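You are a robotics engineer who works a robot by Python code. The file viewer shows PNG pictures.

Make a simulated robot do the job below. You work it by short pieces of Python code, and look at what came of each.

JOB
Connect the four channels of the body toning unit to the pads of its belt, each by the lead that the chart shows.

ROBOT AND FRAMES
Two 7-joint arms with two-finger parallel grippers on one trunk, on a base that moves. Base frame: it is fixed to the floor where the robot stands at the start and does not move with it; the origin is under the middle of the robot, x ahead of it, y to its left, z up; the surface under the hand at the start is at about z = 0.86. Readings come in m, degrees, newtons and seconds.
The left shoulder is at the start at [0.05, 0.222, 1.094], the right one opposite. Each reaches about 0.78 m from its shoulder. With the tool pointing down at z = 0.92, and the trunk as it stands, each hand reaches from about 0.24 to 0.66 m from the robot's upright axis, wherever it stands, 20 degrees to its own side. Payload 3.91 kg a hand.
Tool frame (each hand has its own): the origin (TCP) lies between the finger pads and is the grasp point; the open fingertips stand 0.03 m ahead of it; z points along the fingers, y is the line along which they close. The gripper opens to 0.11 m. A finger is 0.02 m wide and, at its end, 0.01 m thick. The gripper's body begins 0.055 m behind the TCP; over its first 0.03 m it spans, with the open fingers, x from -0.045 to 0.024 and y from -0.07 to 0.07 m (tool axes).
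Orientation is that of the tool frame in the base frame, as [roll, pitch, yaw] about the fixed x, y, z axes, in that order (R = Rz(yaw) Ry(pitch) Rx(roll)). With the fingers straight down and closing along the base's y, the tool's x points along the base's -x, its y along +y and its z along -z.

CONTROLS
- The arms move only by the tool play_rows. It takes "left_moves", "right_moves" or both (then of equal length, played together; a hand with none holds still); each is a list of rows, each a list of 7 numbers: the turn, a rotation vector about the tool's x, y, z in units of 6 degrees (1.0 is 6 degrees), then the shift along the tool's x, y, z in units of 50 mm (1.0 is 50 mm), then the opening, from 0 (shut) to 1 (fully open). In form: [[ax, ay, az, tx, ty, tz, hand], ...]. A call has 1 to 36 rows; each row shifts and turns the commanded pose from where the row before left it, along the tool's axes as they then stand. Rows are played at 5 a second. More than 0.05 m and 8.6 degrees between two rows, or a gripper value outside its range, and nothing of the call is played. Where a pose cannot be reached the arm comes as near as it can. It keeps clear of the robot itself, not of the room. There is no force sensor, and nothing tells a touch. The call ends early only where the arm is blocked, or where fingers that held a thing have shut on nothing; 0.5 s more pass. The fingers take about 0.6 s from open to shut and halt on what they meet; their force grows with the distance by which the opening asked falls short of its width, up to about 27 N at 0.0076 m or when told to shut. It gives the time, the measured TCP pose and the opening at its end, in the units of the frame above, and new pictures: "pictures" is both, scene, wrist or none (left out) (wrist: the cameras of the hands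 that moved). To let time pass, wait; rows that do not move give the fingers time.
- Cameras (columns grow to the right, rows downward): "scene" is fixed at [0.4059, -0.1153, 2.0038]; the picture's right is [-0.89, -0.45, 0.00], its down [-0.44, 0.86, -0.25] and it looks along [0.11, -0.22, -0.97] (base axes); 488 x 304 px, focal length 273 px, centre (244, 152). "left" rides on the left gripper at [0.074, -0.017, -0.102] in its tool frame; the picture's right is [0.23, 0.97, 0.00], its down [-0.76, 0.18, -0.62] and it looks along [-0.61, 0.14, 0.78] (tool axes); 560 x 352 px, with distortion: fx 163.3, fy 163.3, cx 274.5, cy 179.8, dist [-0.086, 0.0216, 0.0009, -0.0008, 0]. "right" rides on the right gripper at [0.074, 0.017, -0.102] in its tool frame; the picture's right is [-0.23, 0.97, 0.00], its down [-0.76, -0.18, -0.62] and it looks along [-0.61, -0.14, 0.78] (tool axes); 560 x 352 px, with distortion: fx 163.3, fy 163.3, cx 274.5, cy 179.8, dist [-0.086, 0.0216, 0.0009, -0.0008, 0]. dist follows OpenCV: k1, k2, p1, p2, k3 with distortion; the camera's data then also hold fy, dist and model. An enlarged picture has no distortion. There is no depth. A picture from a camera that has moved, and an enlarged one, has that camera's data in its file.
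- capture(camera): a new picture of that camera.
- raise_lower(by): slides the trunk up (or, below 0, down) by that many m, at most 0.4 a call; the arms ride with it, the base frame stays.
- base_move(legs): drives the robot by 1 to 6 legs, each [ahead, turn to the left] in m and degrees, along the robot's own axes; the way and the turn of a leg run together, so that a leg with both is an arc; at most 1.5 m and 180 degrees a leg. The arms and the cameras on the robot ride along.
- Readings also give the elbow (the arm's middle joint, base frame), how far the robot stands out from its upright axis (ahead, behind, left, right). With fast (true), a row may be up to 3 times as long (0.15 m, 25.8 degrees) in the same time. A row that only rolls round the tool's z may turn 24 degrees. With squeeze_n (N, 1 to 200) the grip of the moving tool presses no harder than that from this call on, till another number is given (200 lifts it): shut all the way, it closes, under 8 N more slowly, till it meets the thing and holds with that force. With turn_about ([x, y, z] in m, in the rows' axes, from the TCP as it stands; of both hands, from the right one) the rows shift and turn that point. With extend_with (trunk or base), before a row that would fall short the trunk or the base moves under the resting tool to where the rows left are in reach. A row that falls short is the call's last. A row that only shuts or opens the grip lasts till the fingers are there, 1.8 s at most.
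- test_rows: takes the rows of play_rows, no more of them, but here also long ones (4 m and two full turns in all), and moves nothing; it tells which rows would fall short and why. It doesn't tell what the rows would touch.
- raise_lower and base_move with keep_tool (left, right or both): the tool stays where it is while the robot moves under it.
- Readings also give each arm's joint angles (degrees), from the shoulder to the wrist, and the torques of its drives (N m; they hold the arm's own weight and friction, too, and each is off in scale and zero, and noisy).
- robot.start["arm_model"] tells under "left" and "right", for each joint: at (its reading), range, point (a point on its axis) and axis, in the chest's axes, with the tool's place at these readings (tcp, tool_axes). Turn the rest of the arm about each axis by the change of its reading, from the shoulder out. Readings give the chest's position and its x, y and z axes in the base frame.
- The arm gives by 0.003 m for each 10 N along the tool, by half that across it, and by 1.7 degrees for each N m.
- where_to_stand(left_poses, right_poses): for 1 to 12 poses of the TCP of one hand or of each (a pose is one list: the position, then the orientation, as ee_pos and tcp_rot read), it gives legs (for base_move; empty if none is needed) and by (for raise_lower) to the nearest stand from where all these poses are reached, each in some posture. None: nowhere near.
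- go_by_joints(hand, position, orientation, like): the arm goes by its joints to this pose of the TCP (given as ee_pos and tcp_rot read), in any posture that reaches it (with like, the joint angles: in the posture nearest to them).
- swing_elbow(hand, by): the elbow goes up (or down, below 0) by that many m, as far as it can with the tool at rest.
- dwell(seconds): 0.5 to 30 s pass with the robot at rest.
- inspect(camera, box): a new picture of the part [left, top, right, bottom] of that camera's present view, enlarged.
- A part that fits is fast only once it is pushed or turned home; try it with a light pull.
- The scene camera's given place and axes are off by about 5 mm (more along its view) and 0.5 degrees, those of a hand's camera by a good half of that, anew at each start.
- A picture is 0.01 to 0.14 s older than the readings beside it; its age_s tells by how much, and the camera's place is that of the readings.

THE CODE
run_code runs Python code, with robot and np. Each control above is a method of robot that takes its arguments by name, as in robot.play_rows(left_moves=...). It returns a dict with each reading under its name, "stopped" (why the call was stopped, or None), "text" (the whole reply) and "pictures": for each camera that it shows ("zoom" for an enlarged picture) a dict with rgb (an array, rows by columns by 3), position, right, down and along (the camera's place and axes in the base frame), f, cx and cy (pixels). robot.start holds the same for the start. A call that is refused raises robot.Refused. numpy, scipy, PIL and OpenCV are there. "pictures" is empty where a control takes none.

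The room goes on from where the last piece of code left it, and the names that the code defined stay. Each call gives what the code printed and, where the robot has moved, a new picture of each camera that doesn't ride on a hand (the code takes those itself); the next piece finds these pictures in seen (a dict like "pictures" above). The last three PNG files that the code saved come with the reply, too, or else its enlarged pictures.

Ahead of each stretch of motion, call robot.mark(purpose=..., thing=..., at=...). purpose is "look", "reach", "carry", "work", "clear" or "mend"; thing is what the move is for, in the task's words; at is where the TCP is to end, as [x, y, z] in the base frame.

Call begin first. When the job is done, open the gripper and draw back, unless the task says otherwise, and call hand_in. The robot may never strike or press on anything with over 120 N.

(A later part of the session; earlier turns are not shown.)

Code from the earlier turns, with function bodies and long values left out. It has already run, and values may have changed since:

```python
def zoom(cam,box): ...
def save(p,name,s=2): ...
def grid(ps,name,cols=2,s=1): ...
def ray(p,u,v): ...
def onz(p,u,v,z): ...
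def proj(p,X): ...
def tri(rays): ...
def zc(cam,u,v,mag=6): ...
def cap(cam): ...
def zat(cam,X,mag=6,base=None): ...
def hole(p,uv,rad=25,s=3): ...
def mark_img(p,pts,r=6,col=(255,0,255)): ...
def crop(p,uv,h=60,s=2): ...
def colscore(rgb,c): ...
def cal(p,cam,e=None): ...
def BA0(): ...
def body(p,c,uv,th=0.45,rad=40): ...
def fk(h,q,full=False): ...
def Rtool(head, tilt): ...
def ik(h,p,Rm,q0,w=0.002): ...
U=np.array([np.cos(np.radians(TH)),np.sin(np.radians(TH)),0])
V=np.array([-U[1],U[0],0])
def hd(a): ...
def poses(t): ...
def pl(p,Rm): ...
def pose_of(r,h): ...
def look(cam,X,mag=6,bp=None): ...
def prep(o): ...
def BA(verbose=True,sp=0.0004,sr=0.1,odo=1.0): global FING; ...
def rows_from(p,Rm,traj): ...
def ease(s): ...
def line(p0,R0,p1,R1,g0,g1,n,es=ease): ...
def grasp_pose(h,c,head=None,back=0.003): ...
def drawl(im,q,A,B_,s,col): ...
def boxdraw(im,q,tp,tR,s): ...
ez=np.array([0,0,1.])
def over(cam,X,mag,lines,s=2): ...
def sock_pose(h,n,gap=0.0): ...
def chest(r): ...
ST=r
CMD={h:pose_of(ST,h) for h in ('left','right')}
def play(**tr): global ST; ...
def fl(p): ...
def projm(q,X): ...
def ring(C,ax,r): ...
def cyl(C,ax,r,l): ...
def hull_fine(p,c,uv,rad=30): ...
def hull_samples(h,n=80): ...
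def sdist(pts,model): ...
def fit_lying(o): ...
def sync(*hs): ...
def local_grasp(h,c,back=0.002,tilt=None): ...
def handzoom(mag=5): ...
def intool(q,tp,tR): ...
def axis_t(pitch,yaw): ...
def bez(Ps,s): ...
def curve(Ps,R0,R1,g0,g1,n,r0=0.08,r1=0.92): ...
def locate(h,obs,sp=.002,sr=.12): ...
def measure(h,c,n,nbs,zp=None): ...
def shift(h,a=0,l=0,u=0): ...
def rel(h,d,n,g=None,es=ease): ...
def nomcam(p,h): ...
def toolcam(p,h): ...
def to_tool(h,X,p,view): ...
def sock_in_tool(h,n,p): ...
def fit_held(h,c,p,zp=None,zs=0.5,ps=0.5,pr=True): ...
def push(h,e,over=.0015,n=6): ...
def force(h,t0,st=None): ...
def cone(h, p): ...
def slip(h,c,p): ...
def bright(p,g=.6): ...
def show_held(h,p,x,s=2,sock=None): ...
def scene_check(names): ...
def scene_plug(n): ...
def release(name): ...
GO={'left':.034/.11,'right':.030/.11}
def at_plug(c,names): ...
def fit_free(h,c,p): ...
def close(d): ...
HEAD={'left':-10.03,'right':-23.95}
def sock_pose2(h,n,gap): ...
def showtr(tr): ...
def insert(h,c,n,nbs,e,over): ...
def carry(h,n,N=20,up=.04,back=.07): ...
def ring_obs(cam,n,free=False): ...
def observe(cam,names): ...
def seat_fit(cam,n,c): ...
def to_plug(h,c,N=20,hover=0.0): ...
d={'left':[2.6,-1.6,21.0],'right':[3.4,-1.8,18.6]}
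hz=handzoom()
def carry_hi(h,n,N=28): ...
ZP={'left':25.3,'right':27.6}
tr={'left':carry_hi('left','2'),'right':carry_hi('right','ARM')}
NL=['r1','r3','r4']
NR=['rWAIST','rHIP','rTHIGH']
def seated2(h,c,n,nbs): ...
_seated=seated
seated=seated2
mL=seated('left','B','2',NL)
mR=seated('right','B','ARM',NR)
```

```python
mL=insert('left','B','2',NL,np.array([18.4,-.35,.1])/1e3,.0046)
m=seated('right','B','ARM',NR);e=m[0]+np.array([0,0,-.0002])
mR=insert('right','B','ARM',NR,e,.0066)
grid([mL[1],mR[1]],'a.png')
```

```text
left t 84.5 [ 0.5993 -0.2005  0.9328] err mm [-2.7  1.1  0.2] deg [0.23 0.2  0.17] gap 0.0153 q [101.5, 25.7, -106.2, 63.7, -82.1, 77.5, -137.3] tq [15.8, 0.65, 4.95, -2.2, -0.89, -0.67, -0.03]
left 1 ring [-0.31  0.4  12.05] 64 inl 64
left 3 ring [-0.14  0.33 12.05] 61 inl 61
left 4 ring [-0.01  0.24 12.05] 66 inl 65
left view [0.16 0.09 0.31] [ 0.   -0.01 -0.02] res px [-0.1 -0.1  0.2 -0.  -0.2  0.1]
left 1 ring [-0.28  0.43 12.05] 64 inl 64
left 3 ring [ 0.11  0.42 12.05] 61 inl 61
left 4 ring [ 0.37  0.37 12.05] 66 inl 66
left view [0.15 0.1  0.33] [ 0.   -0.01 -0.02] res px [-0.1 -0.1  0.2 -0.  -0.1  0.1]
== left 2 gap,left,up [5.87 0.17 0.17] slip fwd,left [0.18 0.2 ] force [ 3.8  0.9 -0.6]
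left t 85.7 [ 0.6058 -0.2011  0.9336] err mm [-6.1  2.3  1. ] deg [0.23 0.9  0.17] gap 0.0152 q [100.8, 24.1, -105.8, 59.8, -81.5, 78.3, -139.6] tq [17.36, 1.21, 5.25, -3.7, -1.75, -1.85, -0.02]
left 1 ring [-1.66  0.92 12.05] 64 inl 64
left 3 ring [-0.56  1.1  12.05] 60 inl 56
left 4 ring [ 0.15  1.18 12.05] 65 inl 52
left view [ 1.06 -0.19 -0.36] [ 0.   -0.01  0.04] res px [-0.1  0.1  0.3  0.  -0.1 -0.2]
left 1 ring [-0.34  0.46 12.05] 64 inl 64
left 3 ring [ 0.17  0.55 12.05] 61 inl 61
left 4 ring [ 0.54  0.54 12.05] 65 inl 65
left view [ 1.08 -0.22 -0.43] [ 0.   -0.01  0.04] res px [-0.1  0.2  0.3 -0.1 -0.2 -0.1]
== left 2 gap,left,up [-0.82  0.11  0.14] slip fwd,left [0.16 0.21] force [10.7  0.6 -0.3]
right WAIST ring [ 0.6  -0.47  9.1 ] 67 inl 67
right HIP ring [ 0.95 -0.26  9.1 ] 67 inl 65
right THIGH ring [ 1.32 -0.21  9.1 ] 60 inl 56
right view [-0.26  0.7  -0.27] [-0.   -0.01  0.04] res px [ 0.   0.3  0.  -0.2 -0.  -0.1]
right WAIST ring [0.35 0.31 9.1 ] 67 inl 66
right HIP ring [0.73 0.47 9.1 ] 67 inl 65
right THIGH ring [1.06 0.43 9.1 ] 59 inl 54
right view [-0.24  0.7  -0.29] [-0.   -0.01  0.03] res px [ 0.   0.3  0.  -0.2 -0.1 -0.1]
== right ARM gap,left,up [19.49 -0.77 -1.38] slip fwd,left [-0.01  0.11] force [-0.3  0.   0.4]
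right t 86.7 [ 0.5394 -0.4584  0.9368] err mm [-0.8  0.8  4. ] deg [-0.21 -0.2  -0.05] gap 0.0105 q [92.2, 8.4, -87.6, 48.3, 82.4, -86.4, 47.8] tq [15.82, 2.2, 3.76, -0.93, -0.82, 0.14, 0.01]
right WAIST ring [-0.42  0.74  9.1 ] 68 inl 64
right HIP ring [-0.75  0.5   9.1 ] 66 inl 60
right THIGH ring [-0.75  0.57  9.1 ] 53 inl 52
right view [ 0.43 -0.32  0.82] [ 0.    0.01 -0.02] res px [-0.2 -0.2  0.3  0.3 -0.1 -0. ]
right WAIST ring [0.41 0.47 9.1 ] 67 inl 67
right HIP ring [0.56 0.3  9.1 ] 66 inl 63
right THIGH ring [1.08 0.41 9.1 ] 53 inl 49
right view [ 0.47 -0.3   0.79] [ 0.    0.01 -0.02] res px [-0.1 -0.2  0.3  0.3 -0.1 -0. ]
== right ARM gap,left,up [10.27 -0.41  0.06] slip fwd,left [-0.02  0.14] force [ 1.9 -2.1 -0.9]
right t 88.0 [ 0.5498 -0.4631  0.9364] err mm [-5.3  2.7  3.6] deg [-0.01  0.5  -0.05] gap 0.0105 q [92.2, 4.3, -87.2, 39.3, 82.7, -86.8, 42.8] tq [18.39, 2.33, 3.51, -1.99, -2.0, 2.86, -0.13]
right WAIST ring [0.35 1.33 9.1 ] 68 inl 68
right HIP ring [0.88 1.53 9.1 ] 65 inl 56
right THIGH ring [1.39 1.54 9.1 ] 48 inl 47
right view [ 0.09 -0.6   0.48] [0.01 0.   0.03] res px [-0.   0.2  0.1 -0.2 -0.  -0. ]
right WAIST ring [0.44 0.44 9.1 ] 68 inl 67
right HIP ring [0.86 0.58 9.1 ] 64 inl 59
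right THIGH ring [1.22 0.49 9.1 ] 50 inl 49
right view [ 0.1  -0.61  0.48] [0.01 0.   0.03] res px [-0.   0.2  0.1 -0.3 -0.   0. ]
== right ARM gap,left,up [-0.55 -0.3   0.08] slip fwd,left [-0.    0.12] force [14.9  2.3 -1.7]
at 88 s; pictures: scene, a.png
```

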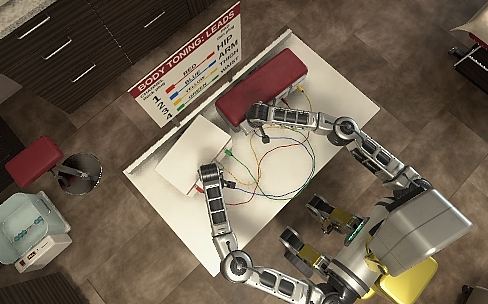

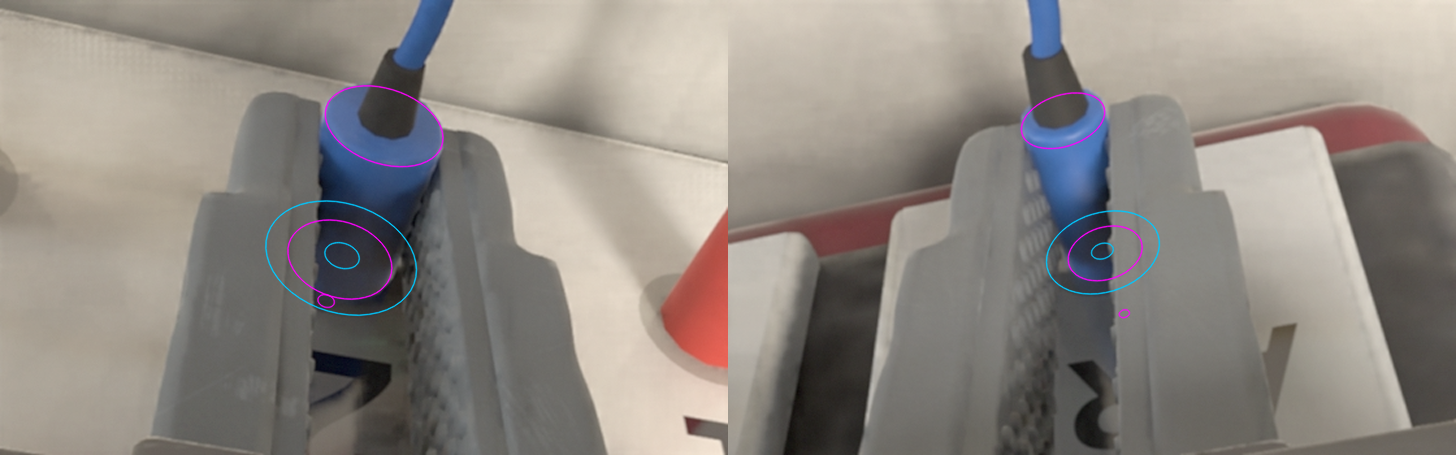

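```python
import io,contextlib
def quiet(fn,*a_):
    s=io.StringIO()
    with contextlib.redirect_stdout(s): out=fn(*a_)
    print('\n'.join(l for l in s.getvalue().splitlines() if l.startswith('==')));return out
tr={'left':rel('left',shift('left',-.0062,0,0),2),'right':rel('right',shift('right',-.0086,0,0),2)}
robot.mark(purpose='work',thing='light pull on both blue plugs',at=fl(tr['left'][-1][0]))
r=play(**tr)
mL=quiet(seated,'left','B','2',NL);mR=quiet(seated,'right','B','ARM',NR)
grid([mL[1],mR[1]],'a.png')
grid([seat_fit('right','WAIST','G'),seat_fit('right','HIP','R'),seat_fit('right','THIGH','Y'),seat_fit('left','1','R'),seat_fit('left','3','Y'),seat_fit('left','4','G')],'c.png',cols=3,s=.9)
```

```text
left t 88.6 [ 0.6054 -0.201   0.9331] err mm [-0.4  1.3  0.5] deg [ 0.11 -0.3   0.07] gap 0.0152 q [101.3, 25.2, -106.0, 62.4, -82.5, 77.1, -137.8] tq [16.04, 1.79, 4.14, -1.3, -0.42, 0.47, 0.06]
right t 88.6 [ 0.5494 -0.463   0.936 ] err mm [ 2.2 -0.7  3.2] deg [-0.06 -0.3   0.25] gap 0.0105 q [92.2, 6.4, -87.1, 43.7, 82.0, -86.3, 45.3] tq [15.72, 0.73, 3.41, 0.32, -0.08, -0.17, 0.01]
== left 2 gap,left,up [-0.86  0.06  0.22] slip fwd,left [0.16 0.25] force [-1.9  3.   0.8]
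== right ARM gap,left,up [-0.43 -0.33  0.2 ] slip fwd,left [0.01 0.11] force [-1.7 -0.8 -1. ]
seat right WAIST G [-0.26 -0.12  0.4   5.89 26.92] 1.01
seat right HIP R [-0.13 -0.22  0.41  6.19 26.99] 1.22
seat right THIGH Y [-0.43 -0.05  0.88  5.94 27.6 ] 0.93
seat left 1 R [-0.61  0.05  0.22  8.36 27.3 ] 1.05
seat left 3 Y [-0.4  -0.14  0.4   8.35 27.68] 1.0
seat left 4 G [-0.62 -0.04  0.1   8.26 27.61] 0.74
at 89 s; pictures: scene, a.png, c.png
```

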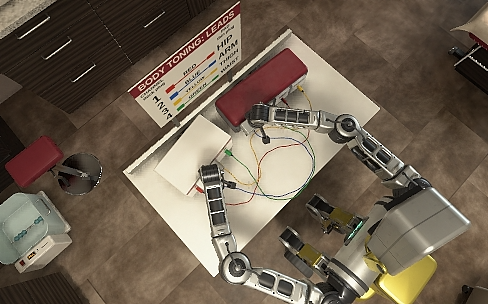

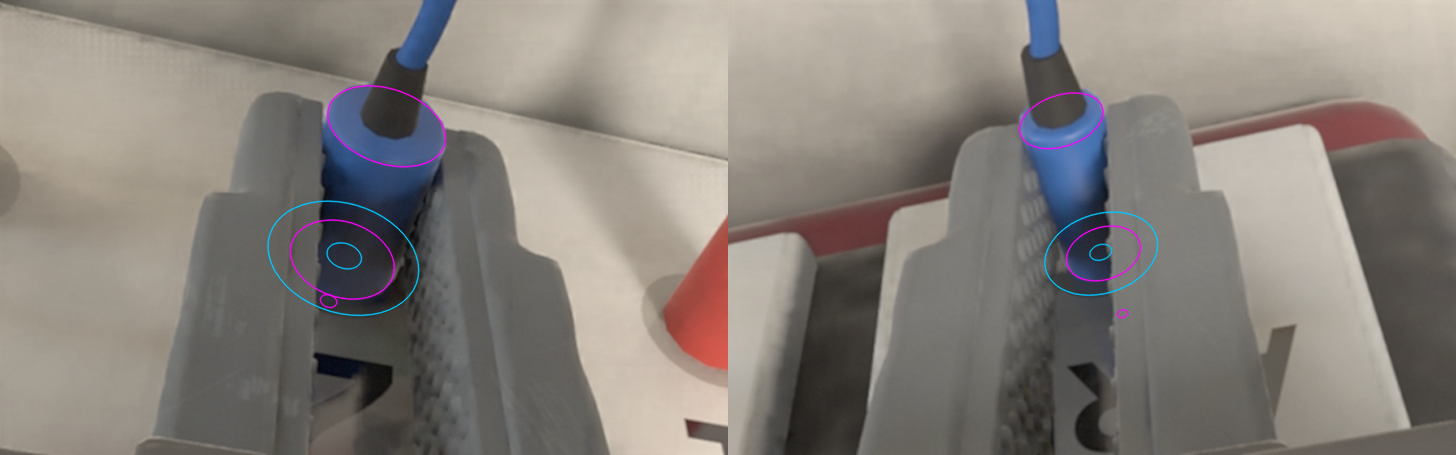

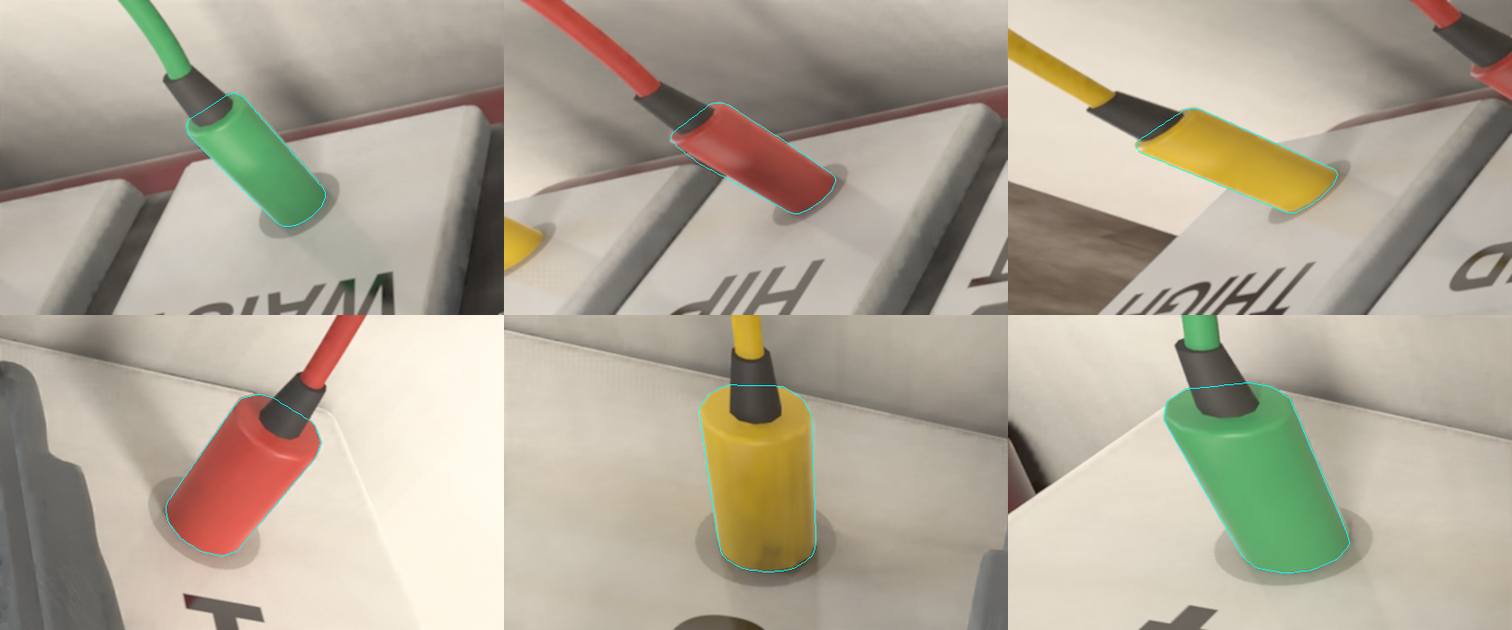

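```python
r=release('blue')
assert ST['left_finger_gap']>.028 and ST['right_finger_gap']>.024
tr={}
for h,v in (('left',.13),('right',-.50)):
    p0,R0=CMD[h];p1=U*.45+V*v+ez*1.07
    t=curve([p0,p0+ez*.05-hd(HEAD[h])*.008,p0+ez*.10-hd(HEAD[h])*.04,p1],R0,R0,0,0,15)
    tr[h]=[(p,Rm,GO[h]+(1-GO[h])*float(np.clip((k-4)/8,0,1))) for k,(p,Rm,g) in enumerate(t)]
assert showtr(tr)
robot.mark(purpose='clear',thing='blue lead',at=fl(tr['left'][-1][0]))
r=play(**tr)
save(zoom('scene',[120,10,390,230]),'a.png',2.6)
grid([zc('scene',213,170),zc('scene',275,107,5),zoom('scene',[128,5,248,125]),cap('left')],'b.png',s=1.35)
```

```text
left t 89.3 [ 0.6062 -0.2005  0.9345] err mm [-0.5  2.   1.9] deg [-0.27  0.1   0.17] gap 0.0342 q [101.2, 24.7, -106.0, 61.4, -82.4, 77.7, -138.4] tq [15.44, -0.48, 4.96, -1.39, -0.18, -0.07, 0.03]
right t 89.3 [ 0.5497 -0.4624  0.9332] err mm [1.5 0.3 0.4] deg [-0.06 -0.3   0.25] gap 0.0305 q [92.0, 6.3, -87.1, 43.4, 81.9, -86.1, 45.1] tq [16.11, -0.06, 3.49, -0.38, -0.19, 0.15, -0.05]
[[0.637, 0.012, 0.944], [0.631, 0.012, 0.964], [0.616, 0.016, 0.987], [0.59, 0.028, 1.012], [0.552, 0.052, 1.035], [0.505, 0.086, 1.054], [0.464, 0.119, 1.066]]
0.0 30.52726869035754
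[[0.669, -0.253, 0.945], [0.662, -0.254, 0.964], [0.646, -0.264, 0.988], [0.617, -0.291, 1.012], [0.572, -0.342, 1.035], [0.517, -0.41, 1.054], [0.467, -0.477, 1.066]]
0.0 46.195978211703476
every row is in reach
left t 92.7 [ 0.4673 -0.027   1.0706] err mm [-0.3  1.   0.6] deg [ 0.23 -0.2   0.17] gap 0.1098 q [124.6, 64.5, -101.3, 105.5, -77.8, 98.2, -133.5] tq [8.6, -4.25, 5.16, -1.61, -0.14, -0.01, 0.02]
right t 92.7 [ 0.2589 -0.6238  1.0703] err mm [ 2.  -2.1  0.3] deg [-0.29 -0.3   0.05] gap 0.1099 q [104.7, 69.3, -74.0, 112.9, 98.9, -108.7, 52.7] tq [8.4, -1.37, 4.71, -1.98, -0.22, 0.02, -0.01]
at 93 s; pictures: scene, a.png, b.png
```

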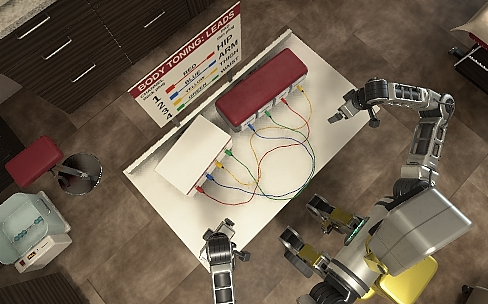

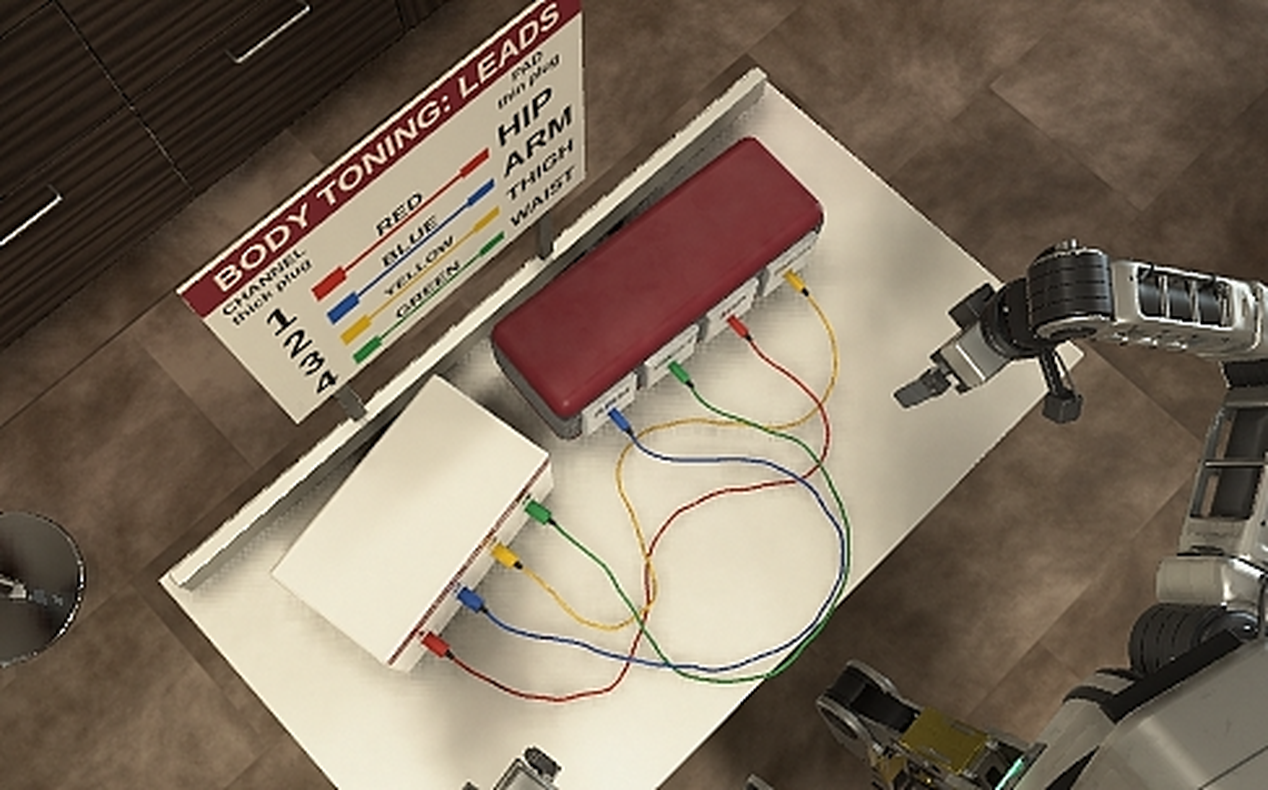

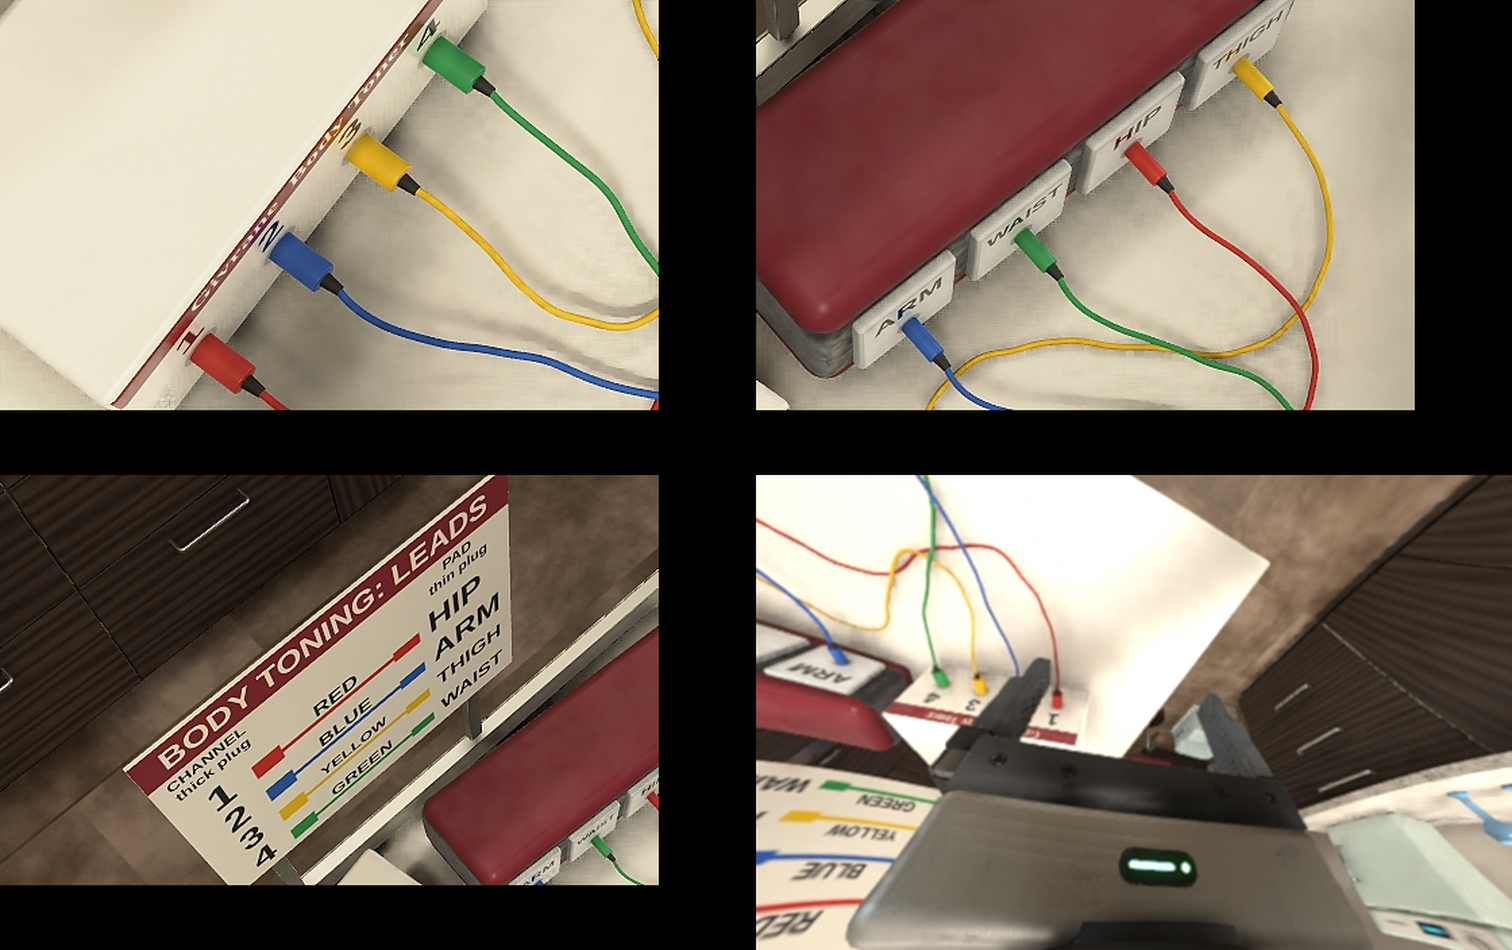

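Request:
hand_in()

```text
Handed in.
```

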